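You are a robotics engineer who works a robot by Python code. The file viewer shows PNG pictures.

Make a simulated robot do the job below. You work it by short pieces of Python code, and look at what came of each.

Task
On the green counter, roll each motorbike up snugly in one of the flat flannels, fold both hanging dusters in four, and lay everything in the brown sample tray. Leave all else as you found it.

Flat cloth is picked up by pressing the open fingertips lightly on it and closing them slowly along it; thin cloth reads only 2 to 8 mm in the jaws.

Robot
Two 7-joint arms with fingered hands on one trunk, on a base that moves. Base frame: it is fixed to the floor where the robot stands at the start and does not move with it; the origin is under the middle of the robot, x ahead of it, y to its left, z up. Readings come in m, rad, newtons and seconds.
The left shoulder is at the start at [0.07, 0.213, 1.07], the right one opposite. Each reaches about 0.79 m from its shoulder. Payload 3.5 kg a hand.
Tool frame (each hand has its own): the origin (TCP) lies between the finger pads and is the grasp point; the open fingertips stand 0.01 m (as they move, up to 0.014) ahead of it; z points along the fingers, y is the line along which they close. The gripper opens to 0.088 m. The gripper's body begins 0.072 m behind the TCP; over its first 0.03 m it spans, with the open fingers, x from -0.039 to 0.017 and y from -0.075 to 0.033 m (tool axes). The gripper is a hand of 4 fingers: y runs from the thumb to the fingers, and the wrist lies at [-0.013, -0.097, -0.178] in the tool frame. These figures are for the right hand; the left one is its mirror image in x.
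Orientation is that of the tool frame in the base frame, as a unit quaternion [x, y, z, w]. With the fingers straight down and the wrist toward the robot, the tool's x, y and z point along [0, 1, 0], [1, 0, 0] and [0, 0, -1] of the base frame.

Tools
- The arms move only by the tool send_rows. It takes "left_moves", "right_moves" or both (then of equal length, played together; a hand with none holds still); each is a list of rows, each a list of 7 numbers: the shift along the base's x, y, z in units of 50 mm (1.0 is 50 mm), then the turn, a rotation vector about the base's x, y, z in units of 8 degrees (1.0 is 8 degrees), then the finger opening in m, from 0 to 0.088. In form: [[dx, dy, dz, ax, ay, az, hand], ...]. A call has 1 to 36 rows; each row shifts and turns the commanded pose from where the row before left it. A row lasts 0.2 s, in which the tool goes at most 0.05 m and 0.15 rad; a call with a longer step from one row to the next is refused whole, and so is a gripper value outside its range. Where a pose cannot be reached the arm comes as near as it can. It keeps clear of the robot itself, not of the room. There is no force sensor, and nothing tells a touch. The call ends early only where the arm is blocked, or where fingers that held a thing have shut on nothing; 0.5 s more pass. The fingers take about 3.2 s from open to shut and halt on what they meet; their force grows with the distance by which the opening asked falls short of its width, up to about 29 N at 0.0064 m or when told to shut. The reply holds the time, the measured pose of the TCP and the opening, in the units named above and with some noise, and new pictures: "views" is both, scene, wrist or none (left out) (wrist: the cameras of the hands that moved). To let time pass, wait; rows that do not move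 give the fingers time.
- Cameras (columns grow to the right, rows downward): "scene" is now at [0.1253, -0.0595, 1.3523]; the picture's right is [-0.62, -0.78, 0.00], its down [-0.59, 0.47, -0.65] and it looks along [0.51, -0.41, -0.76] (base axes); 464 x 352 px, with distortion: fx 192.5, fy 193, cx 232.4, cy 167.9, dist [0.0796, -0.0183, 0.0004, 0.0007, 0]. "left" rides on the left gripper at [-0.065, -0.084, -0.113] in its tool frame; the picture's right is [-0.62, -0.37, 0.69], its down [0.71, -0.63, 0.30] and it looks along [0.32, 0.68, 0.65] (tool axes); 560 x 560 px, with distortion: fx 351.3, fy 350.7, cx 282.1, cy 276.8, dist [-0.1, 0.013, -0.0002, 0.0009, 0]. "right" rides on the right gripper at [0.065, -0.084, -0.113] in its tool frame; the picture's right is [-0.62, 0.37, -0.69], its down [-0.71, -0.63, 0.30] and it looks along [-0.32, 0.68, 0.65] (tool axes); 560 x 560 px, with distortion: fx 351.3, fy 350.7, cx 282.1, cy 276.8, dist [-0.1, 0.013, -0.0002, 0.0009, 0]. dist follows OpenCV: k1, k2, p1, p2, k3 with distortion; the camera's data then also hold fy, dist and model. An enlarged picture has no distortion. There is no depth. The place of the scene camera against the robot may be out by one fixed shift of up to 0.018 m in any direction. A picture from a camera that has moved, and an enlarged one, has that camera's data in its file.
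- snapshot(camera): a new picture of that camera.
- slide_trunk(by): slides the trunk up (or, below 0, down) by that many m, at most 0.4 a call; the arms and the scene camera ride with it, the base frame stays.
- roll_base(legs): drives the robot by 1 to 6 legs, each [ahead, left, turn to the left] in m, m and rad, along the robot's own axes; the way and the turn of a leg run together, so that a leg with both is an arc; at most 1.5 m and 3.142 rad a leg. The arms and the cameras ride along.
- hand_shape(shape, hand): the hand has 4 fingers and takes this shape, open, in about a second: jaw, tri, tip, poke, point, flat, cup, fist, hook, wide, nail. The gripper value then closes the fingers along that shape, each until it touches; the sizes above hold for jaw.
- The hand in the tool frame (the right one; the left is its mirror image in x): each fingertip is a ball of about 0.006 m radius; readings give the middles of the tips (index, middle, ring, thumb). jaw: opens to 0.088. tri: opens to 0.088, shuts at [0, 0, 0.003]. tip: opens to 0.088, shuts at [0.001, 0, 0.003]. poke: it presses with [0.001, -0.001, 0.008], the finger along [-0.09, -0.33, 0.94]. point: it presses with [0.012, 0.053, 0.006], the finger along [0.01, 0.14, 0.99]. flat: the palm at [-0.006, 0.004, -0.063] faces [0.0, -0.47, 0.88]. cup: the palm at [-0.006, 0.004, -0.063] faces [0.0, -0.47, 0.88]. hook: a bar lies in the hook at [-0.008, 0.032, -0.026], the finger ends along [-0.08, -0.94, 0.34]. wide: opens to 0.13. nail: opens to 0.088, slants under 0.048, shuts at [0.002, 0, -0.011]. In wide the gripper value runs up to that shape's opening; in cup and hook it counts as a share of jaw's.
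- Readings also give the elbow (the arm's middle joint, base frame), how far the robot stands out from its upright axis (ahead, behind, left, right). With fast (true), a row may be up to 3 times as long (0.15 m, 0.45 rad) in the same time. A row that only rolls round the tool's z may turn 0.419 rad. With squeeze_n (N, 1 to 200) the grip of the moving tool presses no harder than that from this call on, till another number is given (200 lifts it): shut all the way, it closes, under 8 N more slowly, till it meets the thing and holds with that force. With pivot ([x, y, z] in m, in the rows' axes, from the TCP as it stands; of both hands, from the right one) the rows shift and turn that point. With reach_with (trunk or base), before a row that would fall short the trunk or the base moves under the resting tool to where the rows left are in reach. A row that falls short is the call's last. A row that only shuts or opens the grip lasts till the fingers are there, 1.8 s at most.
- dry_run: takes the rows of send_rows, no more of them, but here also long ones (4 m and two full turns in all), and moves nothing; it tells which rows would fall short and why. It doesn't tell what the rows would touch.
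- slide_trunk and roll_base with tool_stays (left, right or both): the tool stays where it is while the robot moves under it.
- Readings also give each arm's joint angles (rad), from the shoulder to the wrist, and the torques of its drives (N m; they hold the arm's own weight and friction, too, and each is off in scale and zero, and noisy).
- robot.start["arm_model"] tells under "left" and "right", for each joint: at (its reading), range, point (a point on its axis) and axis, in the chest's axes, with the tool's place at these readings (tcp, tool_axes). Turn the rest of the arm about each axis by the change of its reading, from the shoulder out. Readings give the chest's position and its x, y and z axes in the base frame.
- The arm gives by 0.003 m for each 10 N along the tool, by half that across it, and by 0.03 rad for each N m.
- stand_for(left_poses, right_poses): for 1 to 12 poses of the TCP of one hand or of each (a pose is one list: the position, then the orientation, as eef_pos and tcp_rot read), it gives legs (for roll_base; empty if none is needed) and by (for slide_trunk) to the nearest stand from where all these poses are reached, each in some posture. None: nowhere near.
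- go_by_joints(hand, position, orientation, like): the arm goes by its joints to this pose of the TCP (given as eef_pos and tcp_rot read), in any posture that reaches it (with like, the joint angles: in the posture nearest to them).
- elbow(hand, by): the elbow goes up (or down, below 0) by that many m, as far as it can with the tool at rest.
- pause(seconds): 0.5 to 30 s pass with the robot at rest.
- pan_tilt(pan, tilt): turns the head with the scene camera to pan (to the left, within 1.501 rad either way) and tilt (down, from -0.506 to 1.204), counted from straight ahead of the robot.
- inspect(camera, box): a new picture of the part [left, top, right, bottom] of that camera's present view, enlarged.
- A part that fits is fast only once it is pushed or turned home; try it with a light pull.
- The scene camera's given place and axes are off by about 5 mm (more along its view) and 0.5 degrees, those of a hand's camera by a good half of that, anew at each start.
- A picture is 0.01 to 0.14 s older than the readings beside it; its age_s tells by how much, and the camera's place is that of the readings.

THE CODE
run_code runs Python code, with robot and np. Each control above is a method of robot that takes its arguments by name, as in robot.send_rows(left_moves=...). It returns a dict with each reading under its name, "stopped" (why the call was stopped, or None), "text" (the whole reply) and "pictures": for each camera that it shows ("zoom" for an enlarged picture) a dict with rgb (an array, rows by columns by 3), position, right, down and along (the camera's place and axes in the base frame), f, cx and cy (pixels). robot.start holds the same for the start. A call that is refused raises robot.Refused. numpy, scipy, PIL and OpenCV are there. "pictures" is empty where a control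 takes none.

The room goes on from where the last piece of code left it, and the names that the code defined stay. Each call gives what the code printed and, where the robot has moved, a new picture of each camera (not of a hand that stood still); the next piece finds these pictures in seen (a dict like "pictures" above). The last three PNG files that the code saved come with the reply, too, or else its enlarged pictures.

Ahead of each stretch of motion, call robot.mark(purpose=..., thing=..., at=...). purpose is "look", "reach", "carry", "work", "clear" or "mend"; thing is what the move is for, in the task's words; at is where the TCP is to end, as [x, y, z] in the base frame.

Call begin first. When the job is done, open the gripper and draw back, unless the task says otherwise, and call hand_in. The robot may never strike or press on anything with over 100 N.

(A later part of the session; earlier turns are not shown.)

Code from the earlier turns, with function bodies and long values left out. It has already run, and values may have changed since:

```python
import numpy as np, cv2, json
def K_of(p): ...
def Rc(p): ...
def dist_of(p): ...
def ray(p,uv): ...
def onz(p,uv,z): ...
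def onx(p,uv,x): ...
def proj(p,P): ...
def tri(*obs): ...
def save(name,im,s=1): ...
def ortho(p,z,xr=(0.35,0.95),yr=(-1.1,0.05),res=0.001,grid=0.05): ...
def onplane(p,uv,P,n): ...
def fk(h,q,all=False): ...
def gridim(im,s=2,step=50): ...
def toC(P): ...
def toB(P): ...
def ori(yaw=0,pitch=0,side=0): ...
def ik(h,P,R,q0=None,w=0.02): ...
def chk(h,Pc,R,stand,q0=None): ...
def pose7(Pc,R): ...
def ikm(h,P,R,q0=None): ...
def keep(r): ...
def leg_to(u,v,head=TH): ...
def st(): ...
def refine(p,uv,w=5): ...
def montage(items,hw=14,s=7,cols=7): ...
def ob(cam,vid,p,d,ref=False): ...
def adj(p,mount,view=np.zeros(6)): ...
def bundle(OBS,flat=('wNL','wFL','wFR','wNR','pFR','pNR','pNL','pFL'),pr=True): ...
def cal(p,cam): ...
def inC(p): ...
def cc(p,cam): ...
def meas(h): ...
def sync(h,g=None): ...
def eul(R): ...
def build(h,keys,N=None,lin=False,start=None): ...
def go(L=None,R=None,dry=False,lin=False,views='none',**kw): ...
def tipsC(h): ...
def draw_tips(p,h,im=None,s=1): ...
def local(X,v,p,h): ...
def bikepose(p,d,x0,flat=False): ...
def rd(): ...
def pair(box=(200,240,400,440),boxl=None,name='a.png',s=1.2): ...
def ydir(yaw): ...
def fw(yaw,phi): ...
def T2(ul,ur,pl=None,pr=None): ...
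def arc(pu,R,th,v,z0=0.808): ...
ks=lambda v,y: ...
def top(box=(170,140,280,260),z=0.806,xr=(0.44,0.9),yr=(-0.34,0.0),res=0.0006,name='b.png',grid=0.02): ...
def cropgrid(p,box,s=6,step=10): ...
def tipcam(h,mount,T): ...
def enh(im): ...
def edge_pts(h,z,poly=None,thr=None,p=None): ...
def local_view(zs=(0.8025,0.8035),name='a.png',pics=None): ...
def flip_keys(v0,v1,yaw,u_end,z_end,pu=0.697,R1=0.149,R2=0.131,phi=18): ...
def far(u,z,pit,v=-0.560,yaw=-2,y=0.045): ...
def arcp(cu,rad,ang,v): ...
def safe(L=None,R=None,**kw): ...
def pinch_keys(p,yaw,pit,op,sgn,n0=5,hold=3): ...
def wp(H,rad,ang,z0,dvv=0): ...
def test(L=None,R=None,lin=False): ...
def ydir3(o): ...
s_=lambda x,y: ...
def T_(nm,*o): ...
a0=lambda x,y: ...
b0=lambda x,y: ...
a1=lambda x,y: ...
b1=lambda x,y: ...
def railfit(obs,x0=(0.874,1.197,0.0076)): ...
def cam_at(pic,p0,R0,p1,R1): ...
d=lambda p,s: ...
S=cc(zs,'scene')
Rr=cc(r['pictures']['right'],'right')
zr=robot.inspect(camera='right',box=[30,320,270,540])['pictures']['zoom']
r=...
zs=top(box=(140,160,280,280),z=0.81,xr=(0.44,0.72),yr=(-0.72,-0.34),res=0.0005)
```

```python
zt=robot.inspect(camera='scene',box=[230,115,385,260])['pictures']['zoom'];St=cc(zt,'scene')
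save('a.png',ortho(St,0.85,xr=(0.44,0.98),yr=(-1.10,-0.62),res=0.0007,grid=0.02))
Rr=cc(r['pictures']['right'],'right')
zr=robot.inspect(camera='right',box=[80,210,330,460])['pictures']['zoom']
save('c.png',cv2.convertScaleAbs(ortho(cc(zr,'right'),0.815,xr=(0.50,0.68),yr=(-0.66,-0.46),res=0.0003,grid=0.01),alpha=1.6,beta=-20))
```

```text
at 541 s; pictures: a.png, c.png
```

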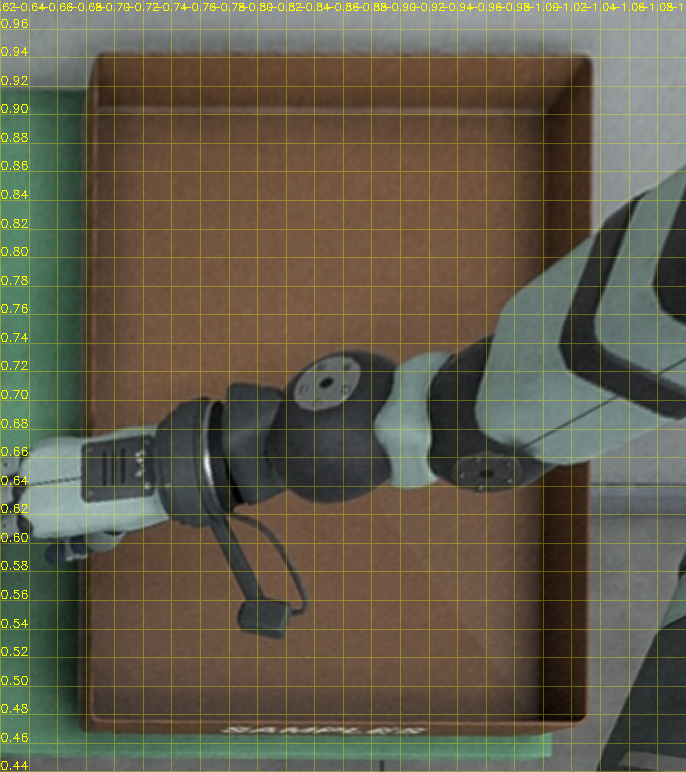

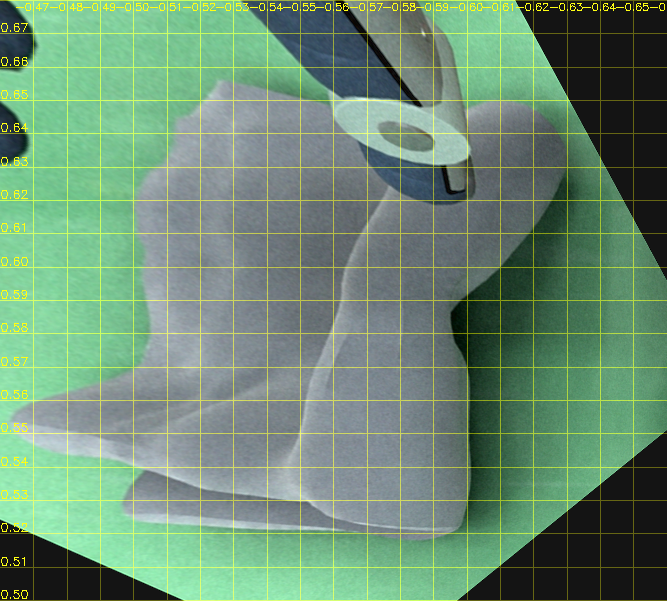

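```python
pg=np.array([0.583,-0.600,0.8118])
robot.mark(purpose='reach',thing='grey duster',at=list(toB(pg)))
r=safe(R=[(5,(0.583,-0.603,0.85),(86,7,0),0.042),(8,tuple(pg+[0,0,0.012]),(85,5,0),0.042),(10,tuple(pg),(85,5,0),0.042)],views='wrist')
save('a.png',cv2.convertScaleAbs(r['pictures']['right']['rgb'],alpha=1.4,beta=-10),1.3);print(tipsC('right'))
```

```text
right at [ 0.5824 -0.5984  0.8137] ypr [84.9  5.   0.2] off mm [-0.6  1.6  1.9] grip 0.0411 q [ 1.66  0.16  0.12  1.82 -0.6   0.09 -1.7 ]
[[ 0.5804 -0.5713  0.8134]
 [ 0.5945 -0.5725  0.8129]
 [ 0.6077 -0.5737  0.8158]
 [ 0.5799 -0.6257  0.8098]]
at 543 s; pictures: scene, right, a.png
```

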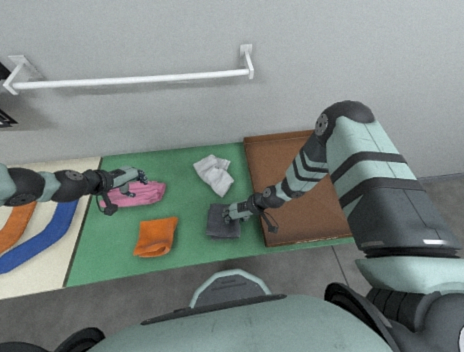

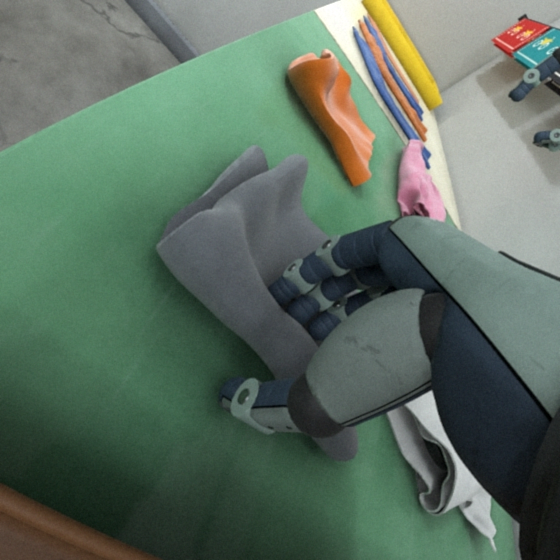

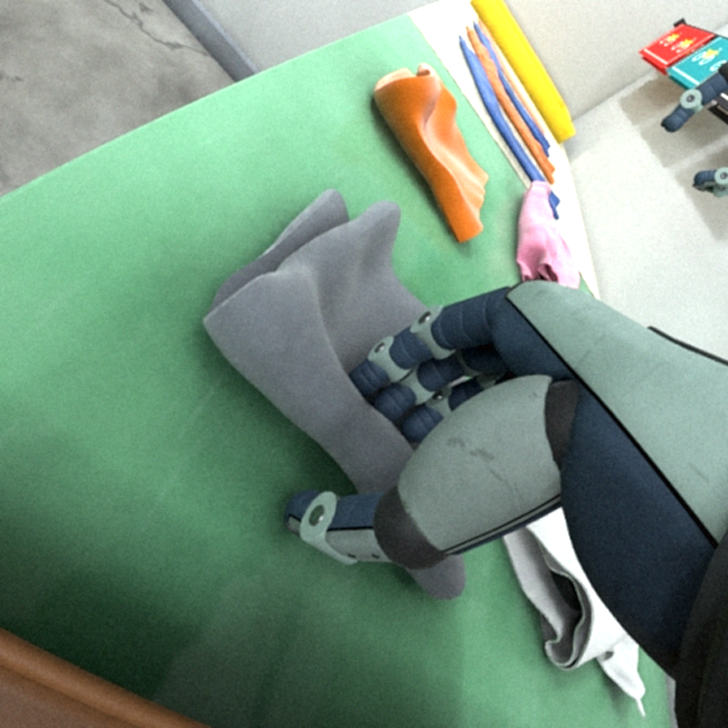

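```python
pc=pg+0.0195*ydir(85)+[0,0,0.0005]
r=safe(R=[(8,tuple(pc),(85,6,0),0.0),(10,None,None,0.0)],lin=True,views='wrist',squeeze_n=11);rd()
KG=[(3,(0.584,-0.592,0.84),(86,14,0),0.0),(7,(0.578,-0.635,0.888),(87,27,0),0.0),(12,(0.568,-0.715,0.897),(87,32,0),0.0),(17,(0.562,-0.80,0.872),(87,30,0),0.0),(22,(0.562,-0.875,0.836),(87,22,0),0.0),(28,(0.562,-0.945,0.825),(87,12,0),0.0)]
go(R=KG,dry=True)
```

```text
right at [ 0.5844 -0.5797  0.8145] ypr [85.1  5.6  0.3] off mm [-0.3  0.9  2.2] grip 0.0 q [ 1.66  0.12  0.16  1.81 -0.58  0.11 -1.66]
  left tq [10.73, -4.33, 2.45, -0.13, -0.84, 0.24, 0.07] tips [[-5.7, 24.2, 4.5], [10.5, 23.9, 2.6], [22.7, 24.2, 0.5], [0.5, -25.2, 3.1]]
  right tq [11.82, -0.34, 0.95, 0.42, -0.5, 0.1, -0.02] tips [[3.7, 0.4, 3.3], [-9.7, 0.3, 3.9], [-24.1, -1.0, 0.4], [-1.0, -11.9, 2.5]]
right max step 0.018 m 0.067 rad
every row is in reach
right fingertips at the last pose, as now bent (base frame): [[0.463, -0.991, 0.823], [0.478, -0.994, 0.822], [0.492, -0.998, 0.825], [0.468, -1.005, 0.821]]
at 546 s; pictures: scene, right
```

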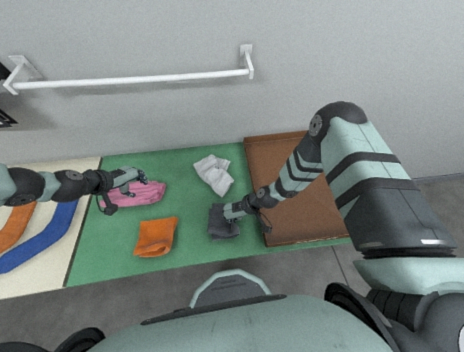

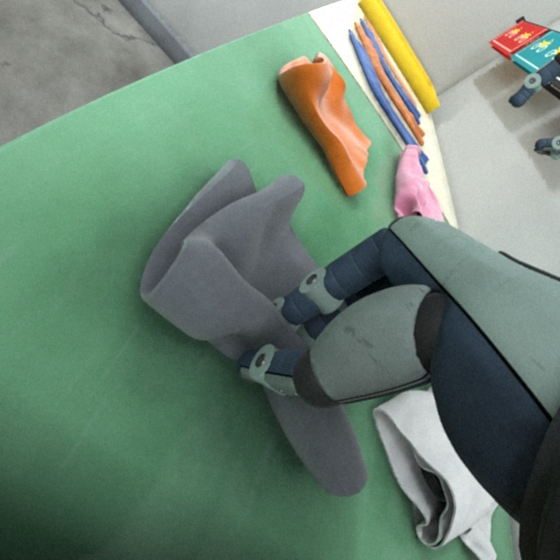

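```python
robot.mark(purpose='carry',thing='grey duster',at=list(toB([0.562,-0.945,0.825])))
r=safe(R=KG[:3],views='both');rd()
zs=robot.inspect(camera='scene',box=[205,175,295,255])['pictures']['zoom'];save('c.png',cv2.convertScaleAbs(zs['rgb'],alpha=1.5,beta=-20),1.5)
```

```text
right at [ 0.5674 -0.7149  0.8981] ypr [87.1 32.   0.1] off mm [-0.6  0.1  1.1] grip 0.0 q [ 1.68  0.68 -0.08  1.75 -1.08 -0.54 -1.92]
  left tq [10.17, -4.38, 2.52, -0.41, -0.87, 0.23, 0.06] tips [[-5.7, 24.2, 4.5], [10.5, 23.9, 2.6], [22.7, 24.2, 0.5], [0.5, -25.2, 3.1]]
  right tq [11.17, -0.98, 0.75, 0.64, -1.18, -0.16, 0.05] tips [[5.9, 1.0, 2.8], [-10.8, 0.9, 4.6], [-24.1, -1.0, 0.4], [-1.0, -11.9, 2.5]]
at 549 s; pictures: scene, right, c.png
```

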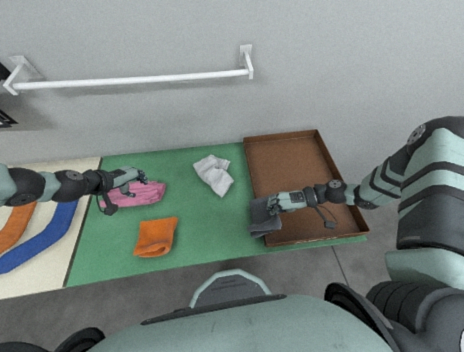

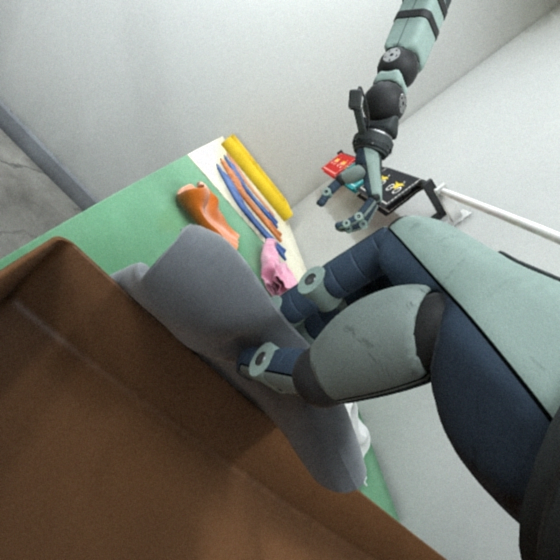

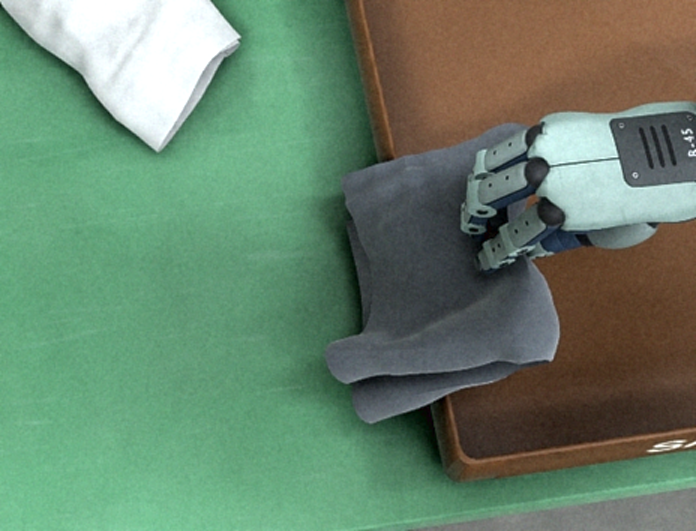

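```python
KG2=[(4,(0.565,-0.765,0.868),(87,30,0),0.0),(9,(0.563,-0.835,0.840),(87,24,0),0.0),(17,(0.562,-0.945,0.826),(87,12,0),0.0)]
r=safe(R=KG2,views='both');rd()
zs=robot.inspect(camera='scene',box=[280,175,380,255])['pictures']['zoom'];save('c.png',cv2.convertScaleAbs(zs['rgb'],alpha=1.5,beta=-20),1.5)
```

```text
right at [ 0.5618 -0.9444  0.8267] ypr [87.  11.9  0.3] off mm [-0.2  0.6  0.7] grip 0.0 q [ 1.45  0.94 -0.05  1.08 -1.1  -0.87 -1.78]
  left tq [10.28, -4.16, 2.61, -0.44, -0.87, 0.22, 0.04] tips [[-5.7, 24.2, 4.5], [10.5, 23.9, 2.6], [22.7, 24.2, 0.5], [0.5, -25.2, 3.1]]
  right tq [9.5, 1.14, -0.18, -1.82, -0.81, -0.06, -0.03] tips [[5.9, 1.0, 2.8], [-10.8, 0.9, 4.6], [-24.1, -1.0, 0.4], [-1.0, -11.9, 2.5]]
at 558 s; pictures: scene, right, c.png
```

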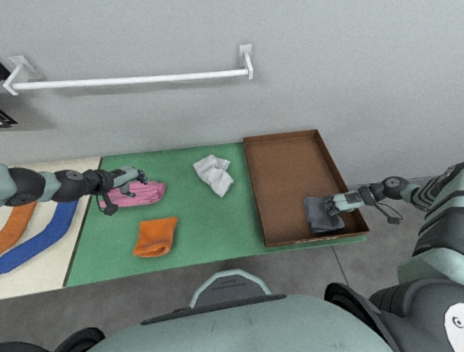

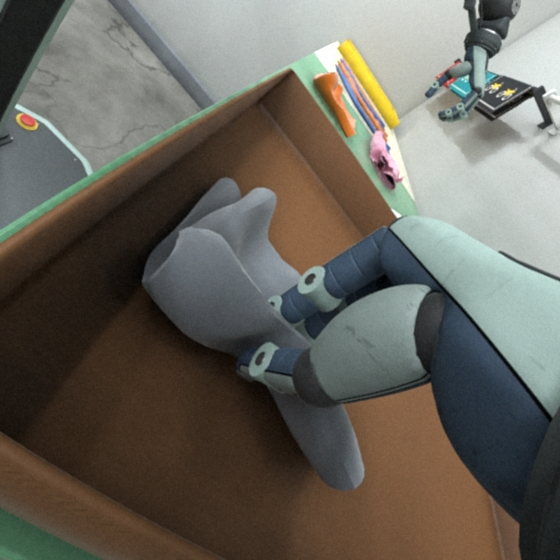

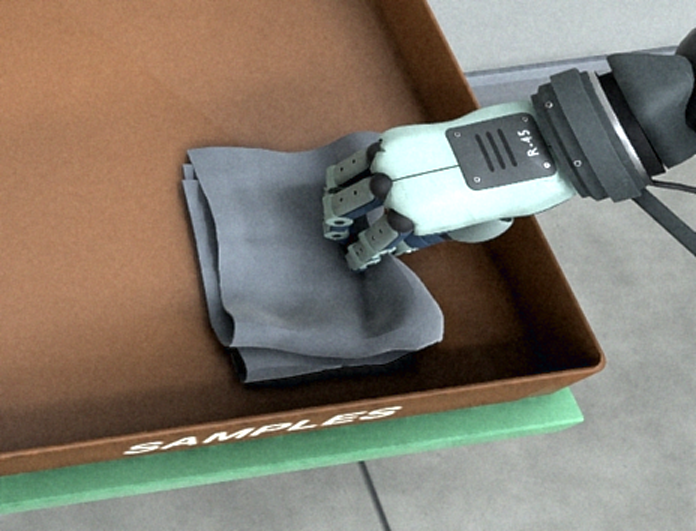

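```python
robot.mark(purpose='clear',thing='grey duster',at=list(toB([0.565,-0.95,0.90])))
r=safe(R=[(6,(0.562,-0.949,0.831),(87,13,0),0.04),(7,None,None,0.04),(11,(0.562,-0.968,0.852),(87,13,0),0.04),(14,(0.565,-0.962,0.90),(87,12,0),0.042)],lin=True,views='none')
robot.mark(purpose='reach',thing='orange duster',at=list(toB([0.575,-0.37,0.86])))
r=safe(R=[(8,(0.575,-0.75,0.925),(86,12,0),0.045),(17,(0.575,-0.45,0.90),(85,9,0),0.045),(22,(0.575,-0.375,0.865),(84,7,0),0.045)],views='both')
zs=robot.inspect(camera='scene',box=[280,175,380,255])['pictures']['zoom'];save('c.png',cv2.convertScaleAbs(zs['rgb'],alpha=1.5,beta=-20),1.5)
zr=robot.inspect(camera='right',box=[60,200,360,500])['pictures']['zoom']
save('a.png',ortho(cc(zr,'right'),0.812,xr=(0.49,0.66),yr=(-0.42,-0.23),res=0.0003,grid=0.01))
```

```text
right at [ 0.5641 -0.9612  0.9013] ypr [87.  11.9  0.3] off mm [-0.9  0.8  1.3] grip 0.0411 q [ 1.81  0.93 -0.37  1.23 -1.2  -0.91 -1.71]
right at [ 0.5741 -0.3753  0.8652] ypr [84.   6.9  0.3] off mm [-0.9 -0.3  0.2] grip 0.0438 q [ 1.68 -0.2   0.64  1.66 -0.12  0.22 -1.28]
at 567 s; pictures: scene, right, c.png, a.png
```

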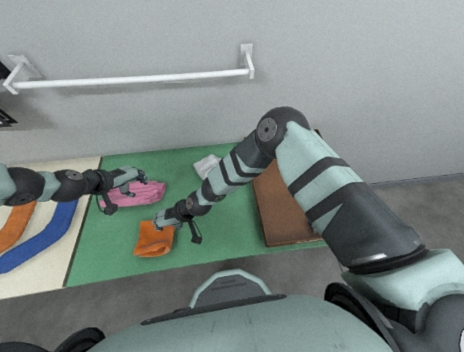

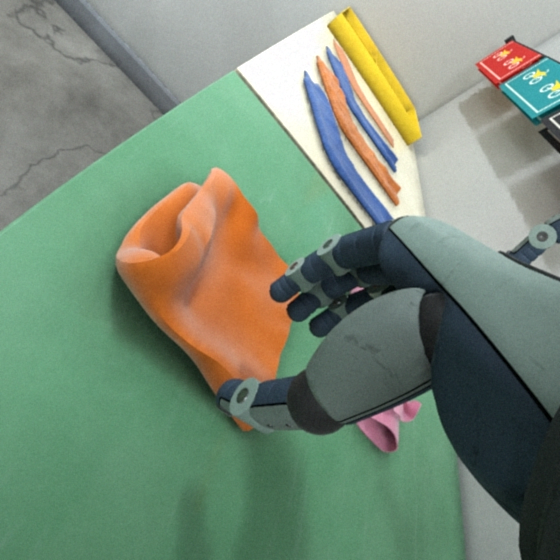

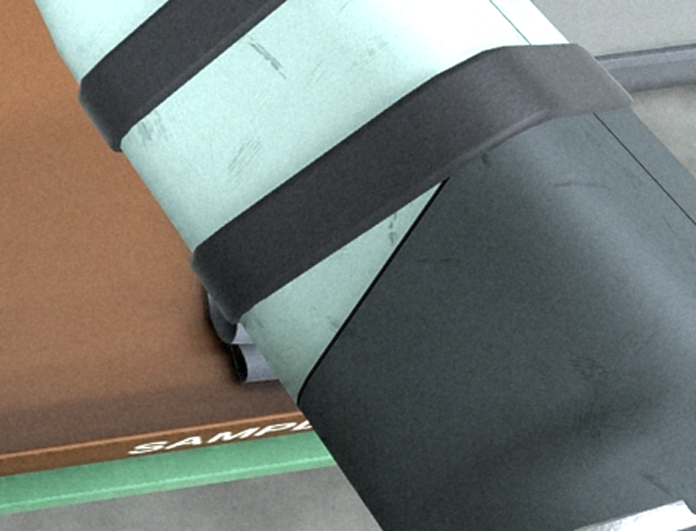

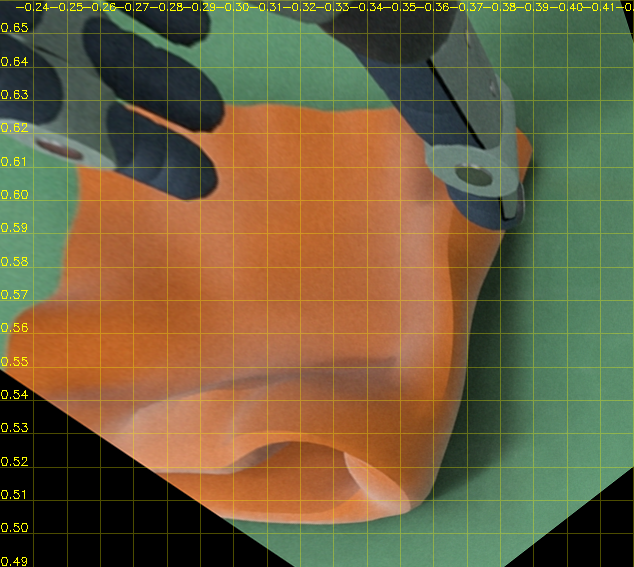

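```python
po=np.array([0.569,-0.3675,0.8135])
robot.mark(purpose='reach',thing='orange duster',at=list(toB(po)))
r=safe(R=[(4,tuple(po+[0,0,0.012]),(85,7,0),0.045),(6,tuple(po),(85,7,0),0.045)],views='none')
pc=po+0.020*ydir(85)+[0,0,0.0005]
r=safe(R=[(8,tuple(pc),(85,8,0),0.0),(10,None,None,0.0)],lin=True,views='wrist',squeeze_n=11);rd()
```

```text
right at [ 0.5679 -0.3674  0.8148] ypr [84.9  6.8 -0.1] off mm [-1.1  0.1  1.3] grip 0.0441 q [ 1.49 -0.22  0.63  1.5  -0.11  0.2  -1.39]
right at [ 0.5695 -0.347   0.8163] ypr [85.2  7.8  0. ] off mm [-1.3  0.6  2.3] grip 0.0 q [ 1.44 -0.22  0.7   1.43 -0.05  0.17 -1.43]
  left tq [10.17, -3.96, 2.55, -0.61, -0.9, 0.16, 0.03] tips [[-5.7, 24.2, 4.5], [10.5, 23.9, 2.6], [22.7, 24.2, 0.5], [0.5, -25.2, 3.1]]
  right tq [11.51, -0.92, 3.41, -0.85, -0.46, 0.07, -0.01] tips [[4.8, 2.2, 3.9], [-9.4, 3.3, 4.4], [-23.0, -0.4, 0.8], [-0.1, -12.2, 3.4]]
at 571 s; pictures: scene, right
```

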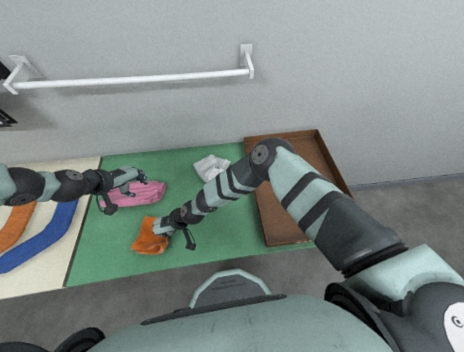

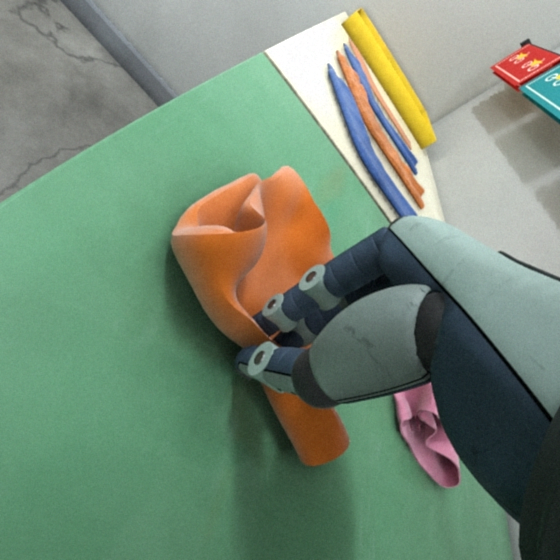

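```python
zr=robot.inspect(camera='right',box=[210,280,330,400])['pictures']['zoom'];save('a.png',cv2.convertScaleAbs(zr['rgb'],alpha=1.5,beta=0),1.4)
zs=robot.inspect(camera='scene',box=[122,200,192,265])['pictures']['zoom'];save('c.png',zs['rgb'],1.5)
```

```text
at 571 s; pictures: a.png, c.png
```

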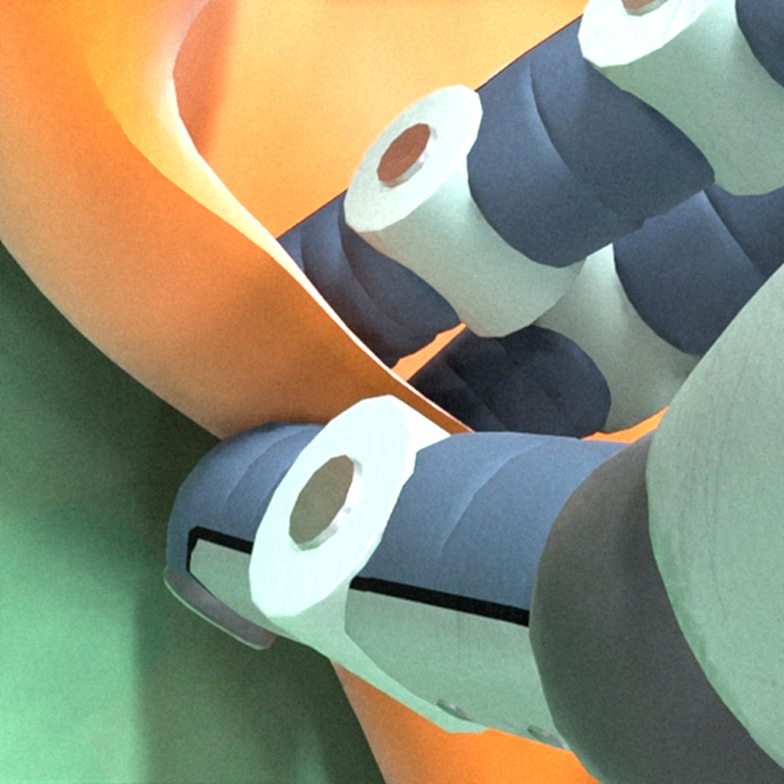

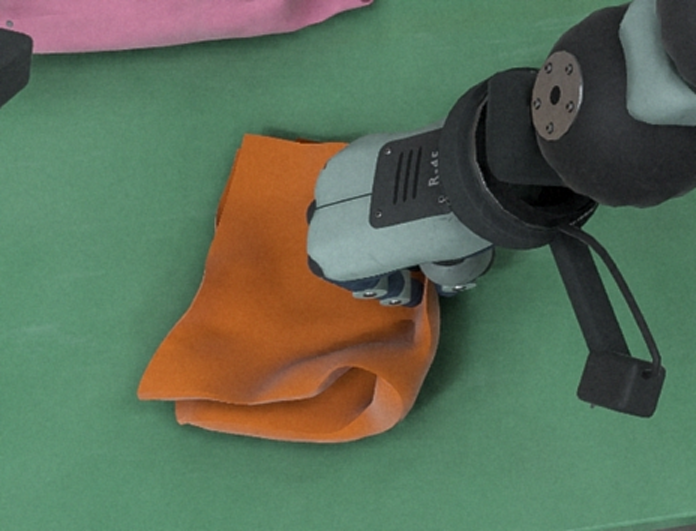

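```python
robot.mark(purpose='carry',thing='orange duster',at=list(toB([0.562,-0.815,0.828])))
r=safe(R=[(3,(0.570,-0.360,0.838),(86,14,0),0.0),(9,(0.568,-0.44,0.885),(90,27,0),0.0)],views='both');rd()
zs=robot.inspect(camera='scene',box=[145,195,225,265])['pictures']['zoom'];save('c.png',zs['rgb'],1.5)
```

```text
right at [ 0.5674 -0.4396  0.8861] ypr [90.  26.8  0. ] off mm [-0.6  0.4  1.1] grip 0.0 q [ 1.54  0.19  0.55  1.8  -0.55  0.04 -1.8 ]
  left tq [10.25, -4.23, 2.64, -0.31, -0.85, 0.22, 0.05] tips [[-5.7, 24.2, 4.5], [10.5, 23.9, 2.6], [22.7, 24.2, 0.5], [0.5, -25.2, 3.1]]
  right tq [12.6, 0.37, 4.31, 0.43, -1.5, -0.28, 0.0] tips [[2.8, 4.9, 4.6], [-8.3, 2.4, 4.4], [-22.4, -1.7, 1.0], [0.0, -9.9, 3.3]]
at 573 s; pictures: scene, right, c.png
```

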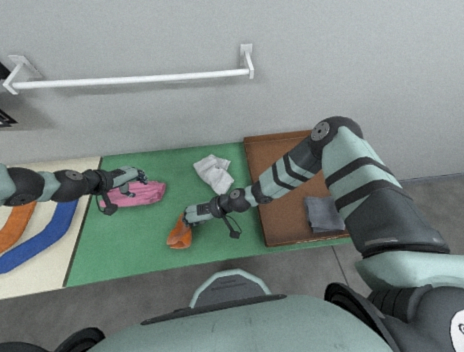

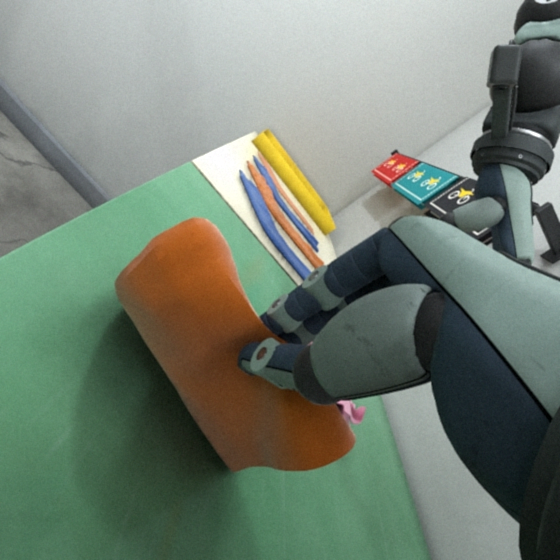

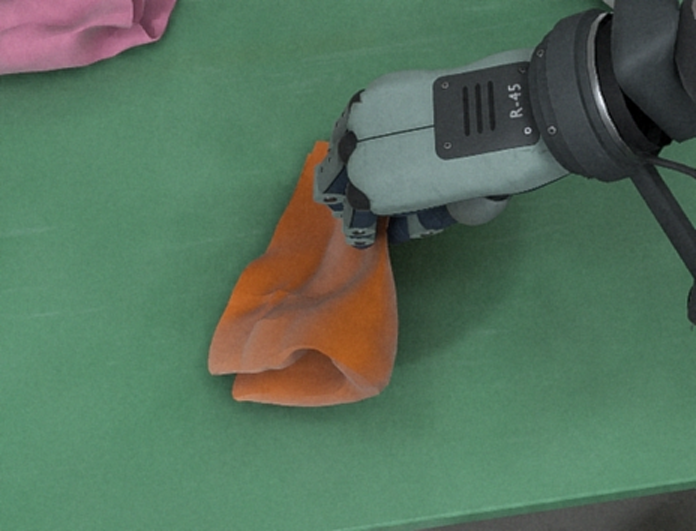

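```python
r=safe(R=[(8,(0.567,-0.615,0.897),(91,30,0),0.0),(13,(0.566,-0.715,0.897),(92,32,0),0.0),(17,(0.565,-0.775,0.868),(92,29,0),0.0),(23,(0.565,-0.820,0.830),(92,21,0),0.0)],views='both');rd()
zs=robot.inspect(camera='scene',box=[255,175,375,265])['pictures']['zoom'];save('c.png',zs['rgb'],1.5)
zs=top(box=(240,160,380,270),z=0.812,xr=(0.44,0.72),yr=(-1.06,-0.66),res=0.0005)
```

```text
right at [ 0.5644 -0.8203  0.8317] ypr [92.2 21.   0. ] off mm [-0.6 -0.3  1.7] grip 0.0 q [ 1.56  0.87  0.09  1.45 -0.77 -0.81 -2.06]
  left tq [10.34, -4.02, 2.66, -0.44, -0.85, 0.22, 0.05] tips [[-5.7, 24.2, 4.5], [10.5, 23.9, 2.6], [22.7, 24.2, 0.5], [0.5, -25.2, 3.1]]
  right tq [10.29, -0.3, 0.96, -0.45, -0.84, -0.23, 0.02] tips [[2.8, 4.9, 4.6], [-8.3, 2.4, 4.4], [-22.9, -0.7, 0.1], [0.0, -9.9, 3.3]]
at 579 s; pictures: scene, right, c.png, b.png
```

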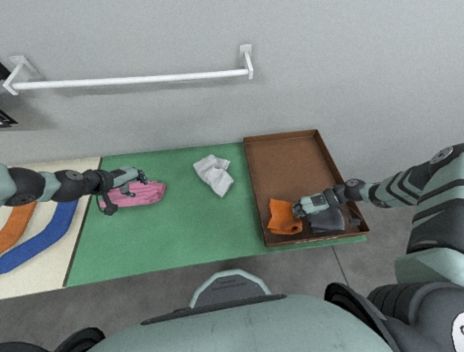

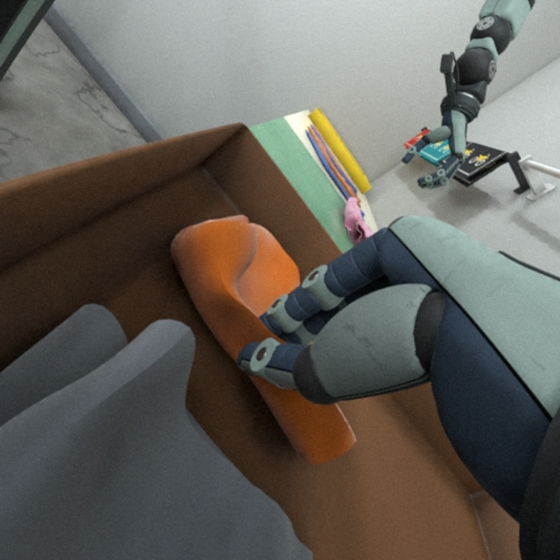

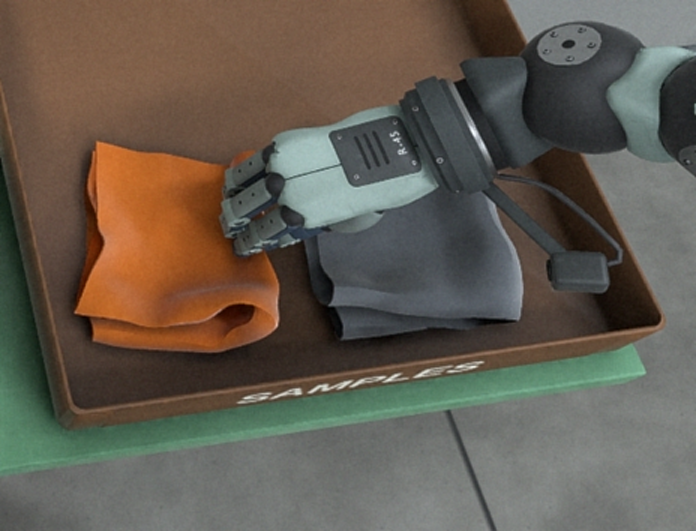

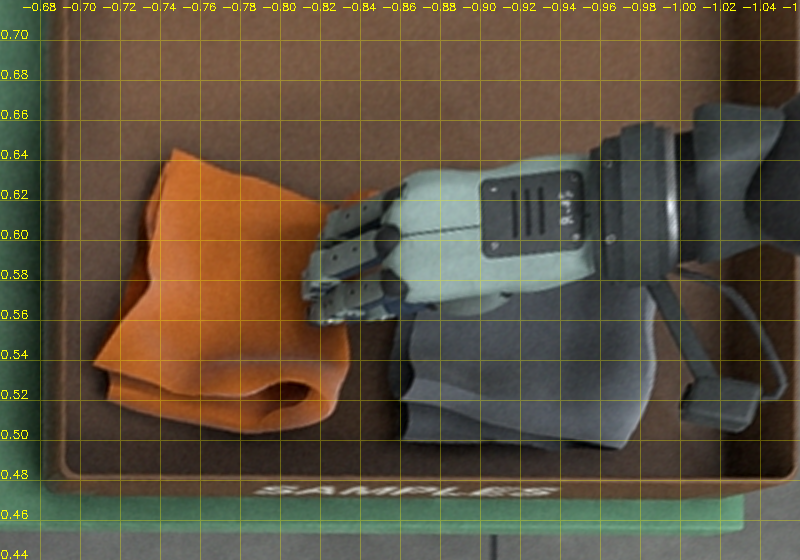

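```python
robot.mark(purpose='clear',thing='orange duster',at=list(toB([0.63,-0.78,0.94])))
r=safe(R=[(5,(0.565,-0.822,0.836),(92,21,0),0.032),(6,None,None,0.032),(10,(0.565,-0.835,0.868),(92,20,0),0.032),(13,(0.575,-0.835,0.905),(88,16,0),0.034),(22,(0.66,-0.78,0.95),(45,5,0),0.034)],views='both')
zs=robot.inspect(camera='scene',box=[255,175,375,265])['pictures']['zoom'];save('c.png',zs['rgb'],1.5)
zs=top(box=(175,140,255,210),z=0.815,xr=(0.65,0.93),yr=(-0.66,-0.40),res=0.0004)
```

```text
right at [ 0.6596 -0.7793  0.9518] ypr [45.   4.8  0.2] off mm [-0.4  0.7  1.8] grip 0.0342 q [ 2.29  0.69 -0.11  2.1  -0.39  0.07 -1.43]
at 584 s; pictures: scene, right, c.png, b.png
```

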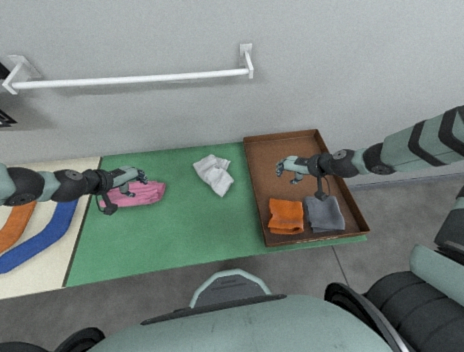

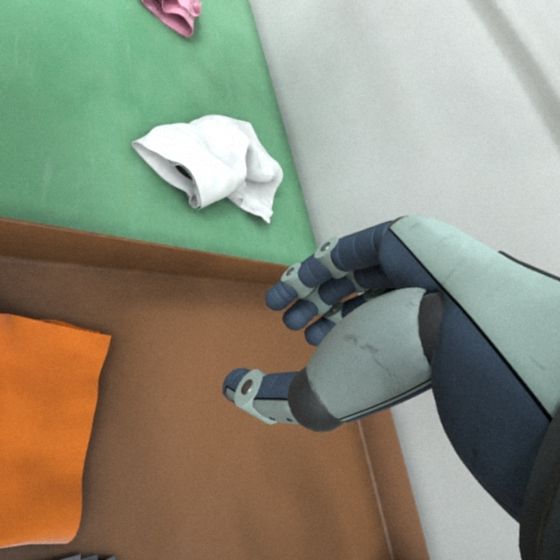

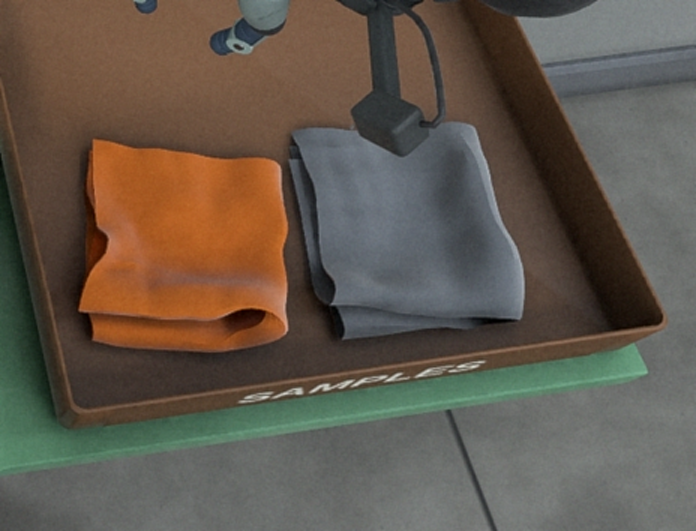

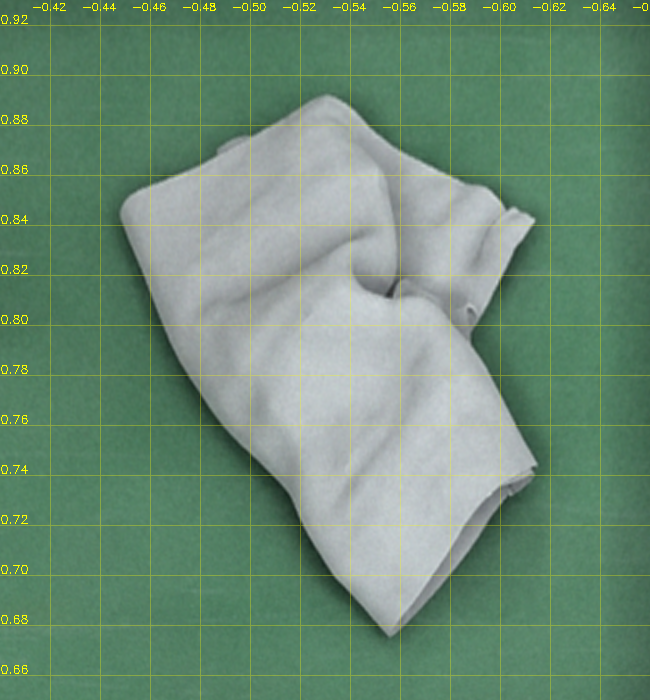

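```python
wr=robot.inspect(camera='right',box=[120,85,300,245])['pictures']['zoom'];WR=cc(wr,'right');save('a.png',cv2.convertScaleAbs(wr['rgb'],alpha=1.6,beta=-160) if False else np.clip((wr['rgb'].astype(float)-110)*1.75,0,255).astype('u1'),1.6)
wl=robot.inspect(camera='left',box=[305,30,515,220])['pictures']['zoom'];WL=cc(wl,'left');save('b.png',np.clip((wl['rgb'].astype(float)-60)*2.0,0,255).astype('u1'),1.6)
ws=robot.inspect(camera='scene',box=[185,147,245,202])['pictures']['zoom'];WS=cc(ws,'scene');save('c.png',np.clip((ws['rgb'].astype(float)-80)*2.0,0,255).astype('u1'),1.6)
print(WR['position'],WL['position'])
```

```text
[ 0.5468 -0.7983  1.0576] [ 0.5744 -0.3048  1.0738]
at 584 s; pictures: a.png, b.png, c.png
```

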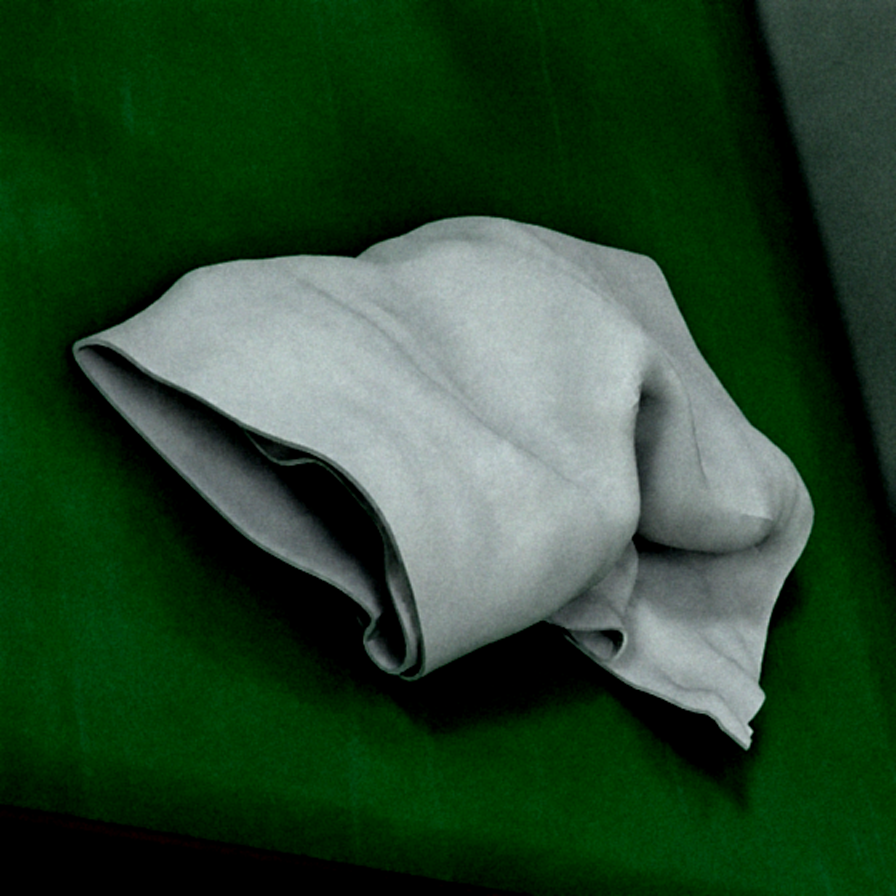

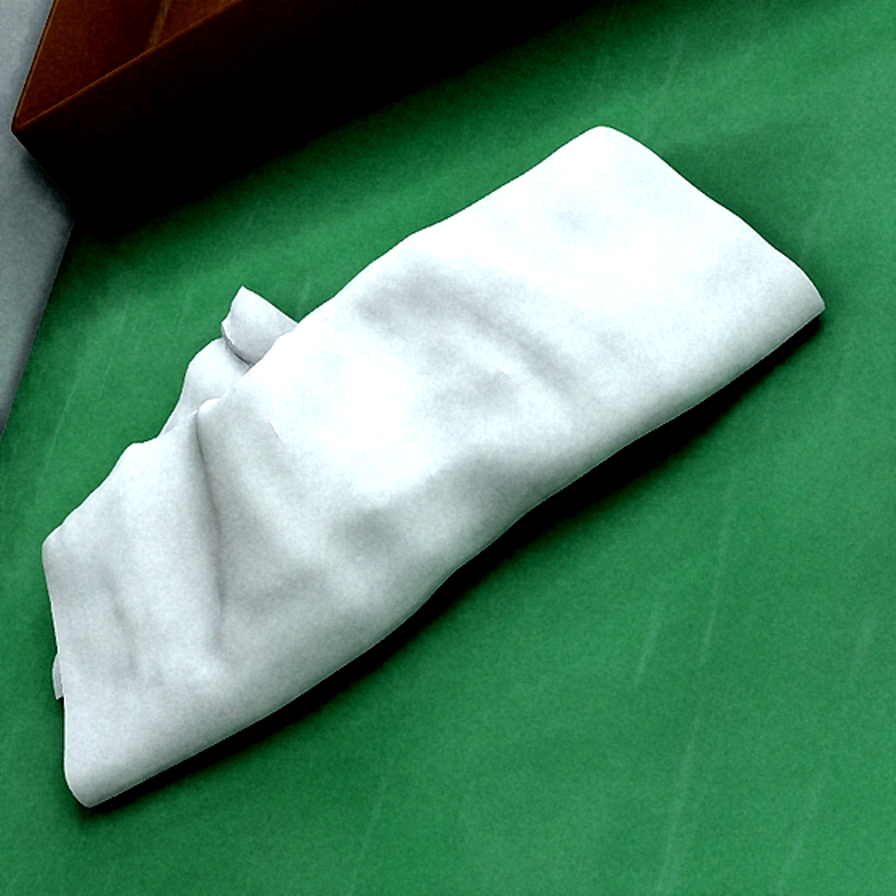

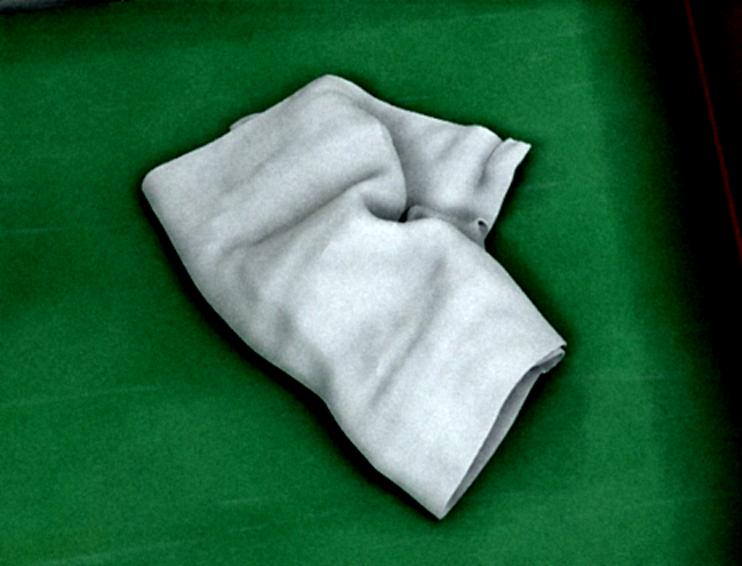

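```python
s=1.6
F={'wheel bulge':((770,518),(385,124),(125,447)),'notch top':((645,360),(362,212),(205,403)),'near-left':((75,348),(442,518),(825,310)),'near-right':((425,672),(565,347),(600,127)),'far-left':((655,262),(143,182),(88,805)),'far-right':((812,512),(332,75),(45,540)),'tail tip':((748,745),(530,145),(242,287))}
for k,(a,b,c) in F.items(): T_(k,(WR,d(a,s)),(WS,d(b,s)),(WL,d(c,s)))
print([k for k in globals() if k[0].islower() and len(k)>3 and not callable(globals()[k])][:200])
```

```text
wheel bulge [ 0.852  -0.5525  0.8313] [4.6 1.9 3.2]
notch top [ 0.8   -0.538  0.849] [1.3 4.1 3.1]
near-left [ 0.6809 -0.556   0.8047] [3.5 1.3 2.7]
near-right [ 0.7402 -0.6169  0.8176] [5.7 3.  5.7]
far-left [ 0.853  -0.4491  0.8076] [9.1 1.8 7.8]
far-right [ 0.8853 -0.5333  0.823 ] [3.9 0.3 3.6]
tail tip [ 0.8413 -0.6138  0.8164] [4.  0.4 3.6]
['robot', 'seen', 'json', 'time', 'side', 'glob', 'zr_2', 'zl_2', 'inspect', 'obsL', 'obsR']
at 584 s; pictures: none, as the robot has not moved
```

```python
robot.mark(purpose='mend',thing='white flannel roll',at=list(toB([0.843,-0.525,0.826])))
R=[(6,(0.76,-0.67,0.925),(42,8,0),0.0),(11,(0.842,-0.590,0.875),(40,8,0),0.0),(15,(0.845,-0.583,0.827),(40,8,0),0.0),(19,(0.845,-0.555,0.826),(41,8,0),0.0),(24,(0.841,-0.522,0.826),(43,8,0),0.0)]
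r=safe(R=R,views='both')
zs=top(box=(175,140,255,210),z=0.815,xr=(0.65,0.93),yr=(-0.68,-0.38),res=0.0004)
save('a.png',robot.inspect(camera='left',box=[290,30,520,260])['pictures']['zoom']['rgb'],1.4)
```

```text
right at [ 0.8405 -0.5216  0.8265] ypr [42.9  7.7  0.1] off mm [-0.5  0.4  0.5] grip 0.0 q [ 1.48 -0.05  0.42  0.93 -0.14  0.02 -0.82]
at 592 s; pictures: scene, right, b.png, a.png
```

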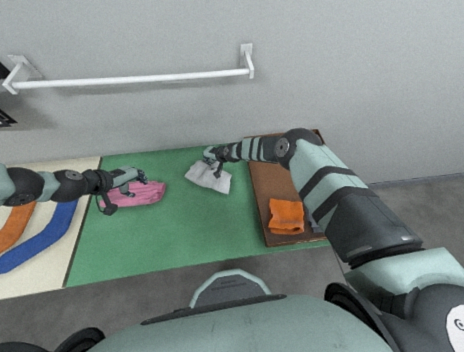

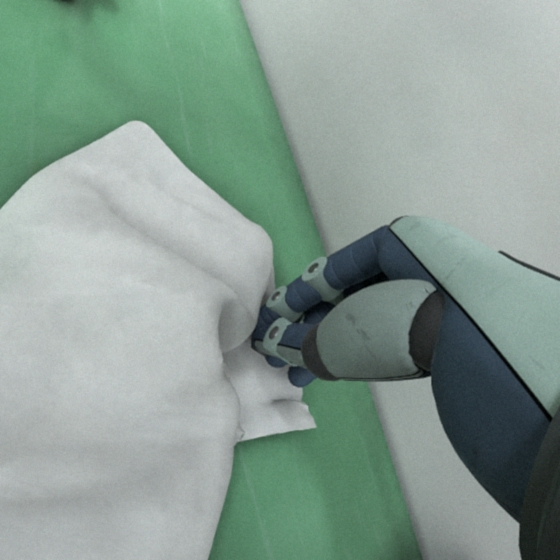

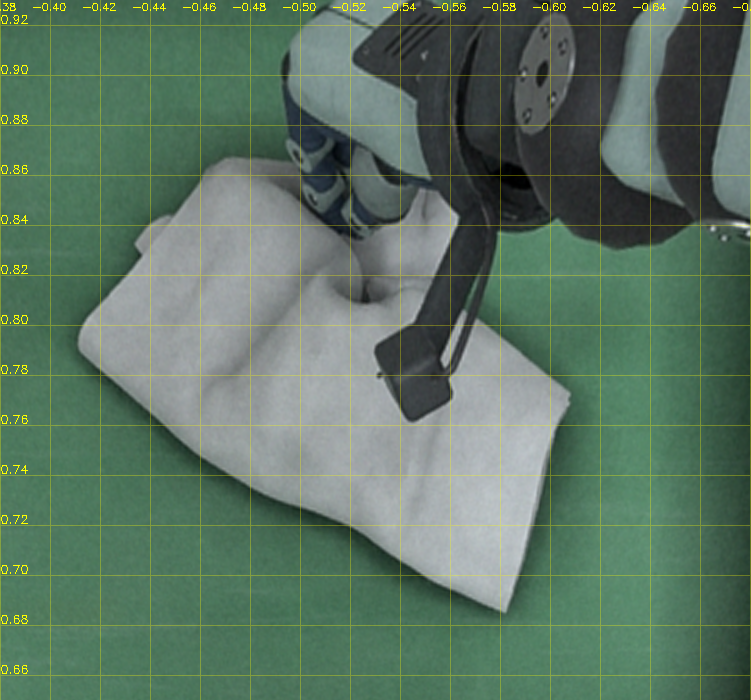

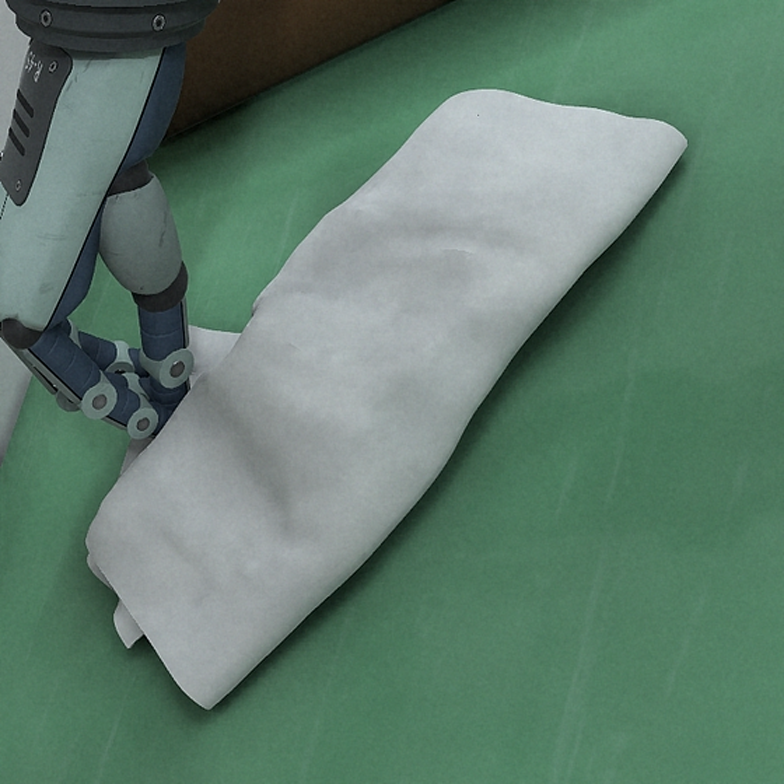

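```python
robot.mark(purpose='mend',thing='white flannel roll',at=list(toB([0.815,-0.475,0.826])))
R=[(5,(0.831,-0.497,0.826),(44,8,0),0.0),(10,(0.814,-0.476,0.826),(45,8,0),0.0)]
L=[(10,(0.76,-0.335,0.915),(-60,5,0),0.036)]
r=safe(L,R,views='both')
zs=top(box=(165,140,255,215),z=0.815,xr=(0.65,0.93),yr=(-0.66,-0.34),res=0.0004)
```

```text
left at [ 0.7599 -0.3342  0.9155] ypr [-59.9   5.3  -0.3] off mm [-0.1  0.8  0.5] grip 0.0351 q [ 1.92  0.55  0.22  1.53 -0.37 -0.29 -1.39]
right at [ 0.8136 -0.4751  0.8272] ypr [45.   7.9  0.3] off mm [-0.4  0.9  1.2] grip 0.0 q [ 1.49 -0.12  0.48  1.   -0.08  0.08 -0.84]
at 595 s; pictures: scene, right, left, b.png
```

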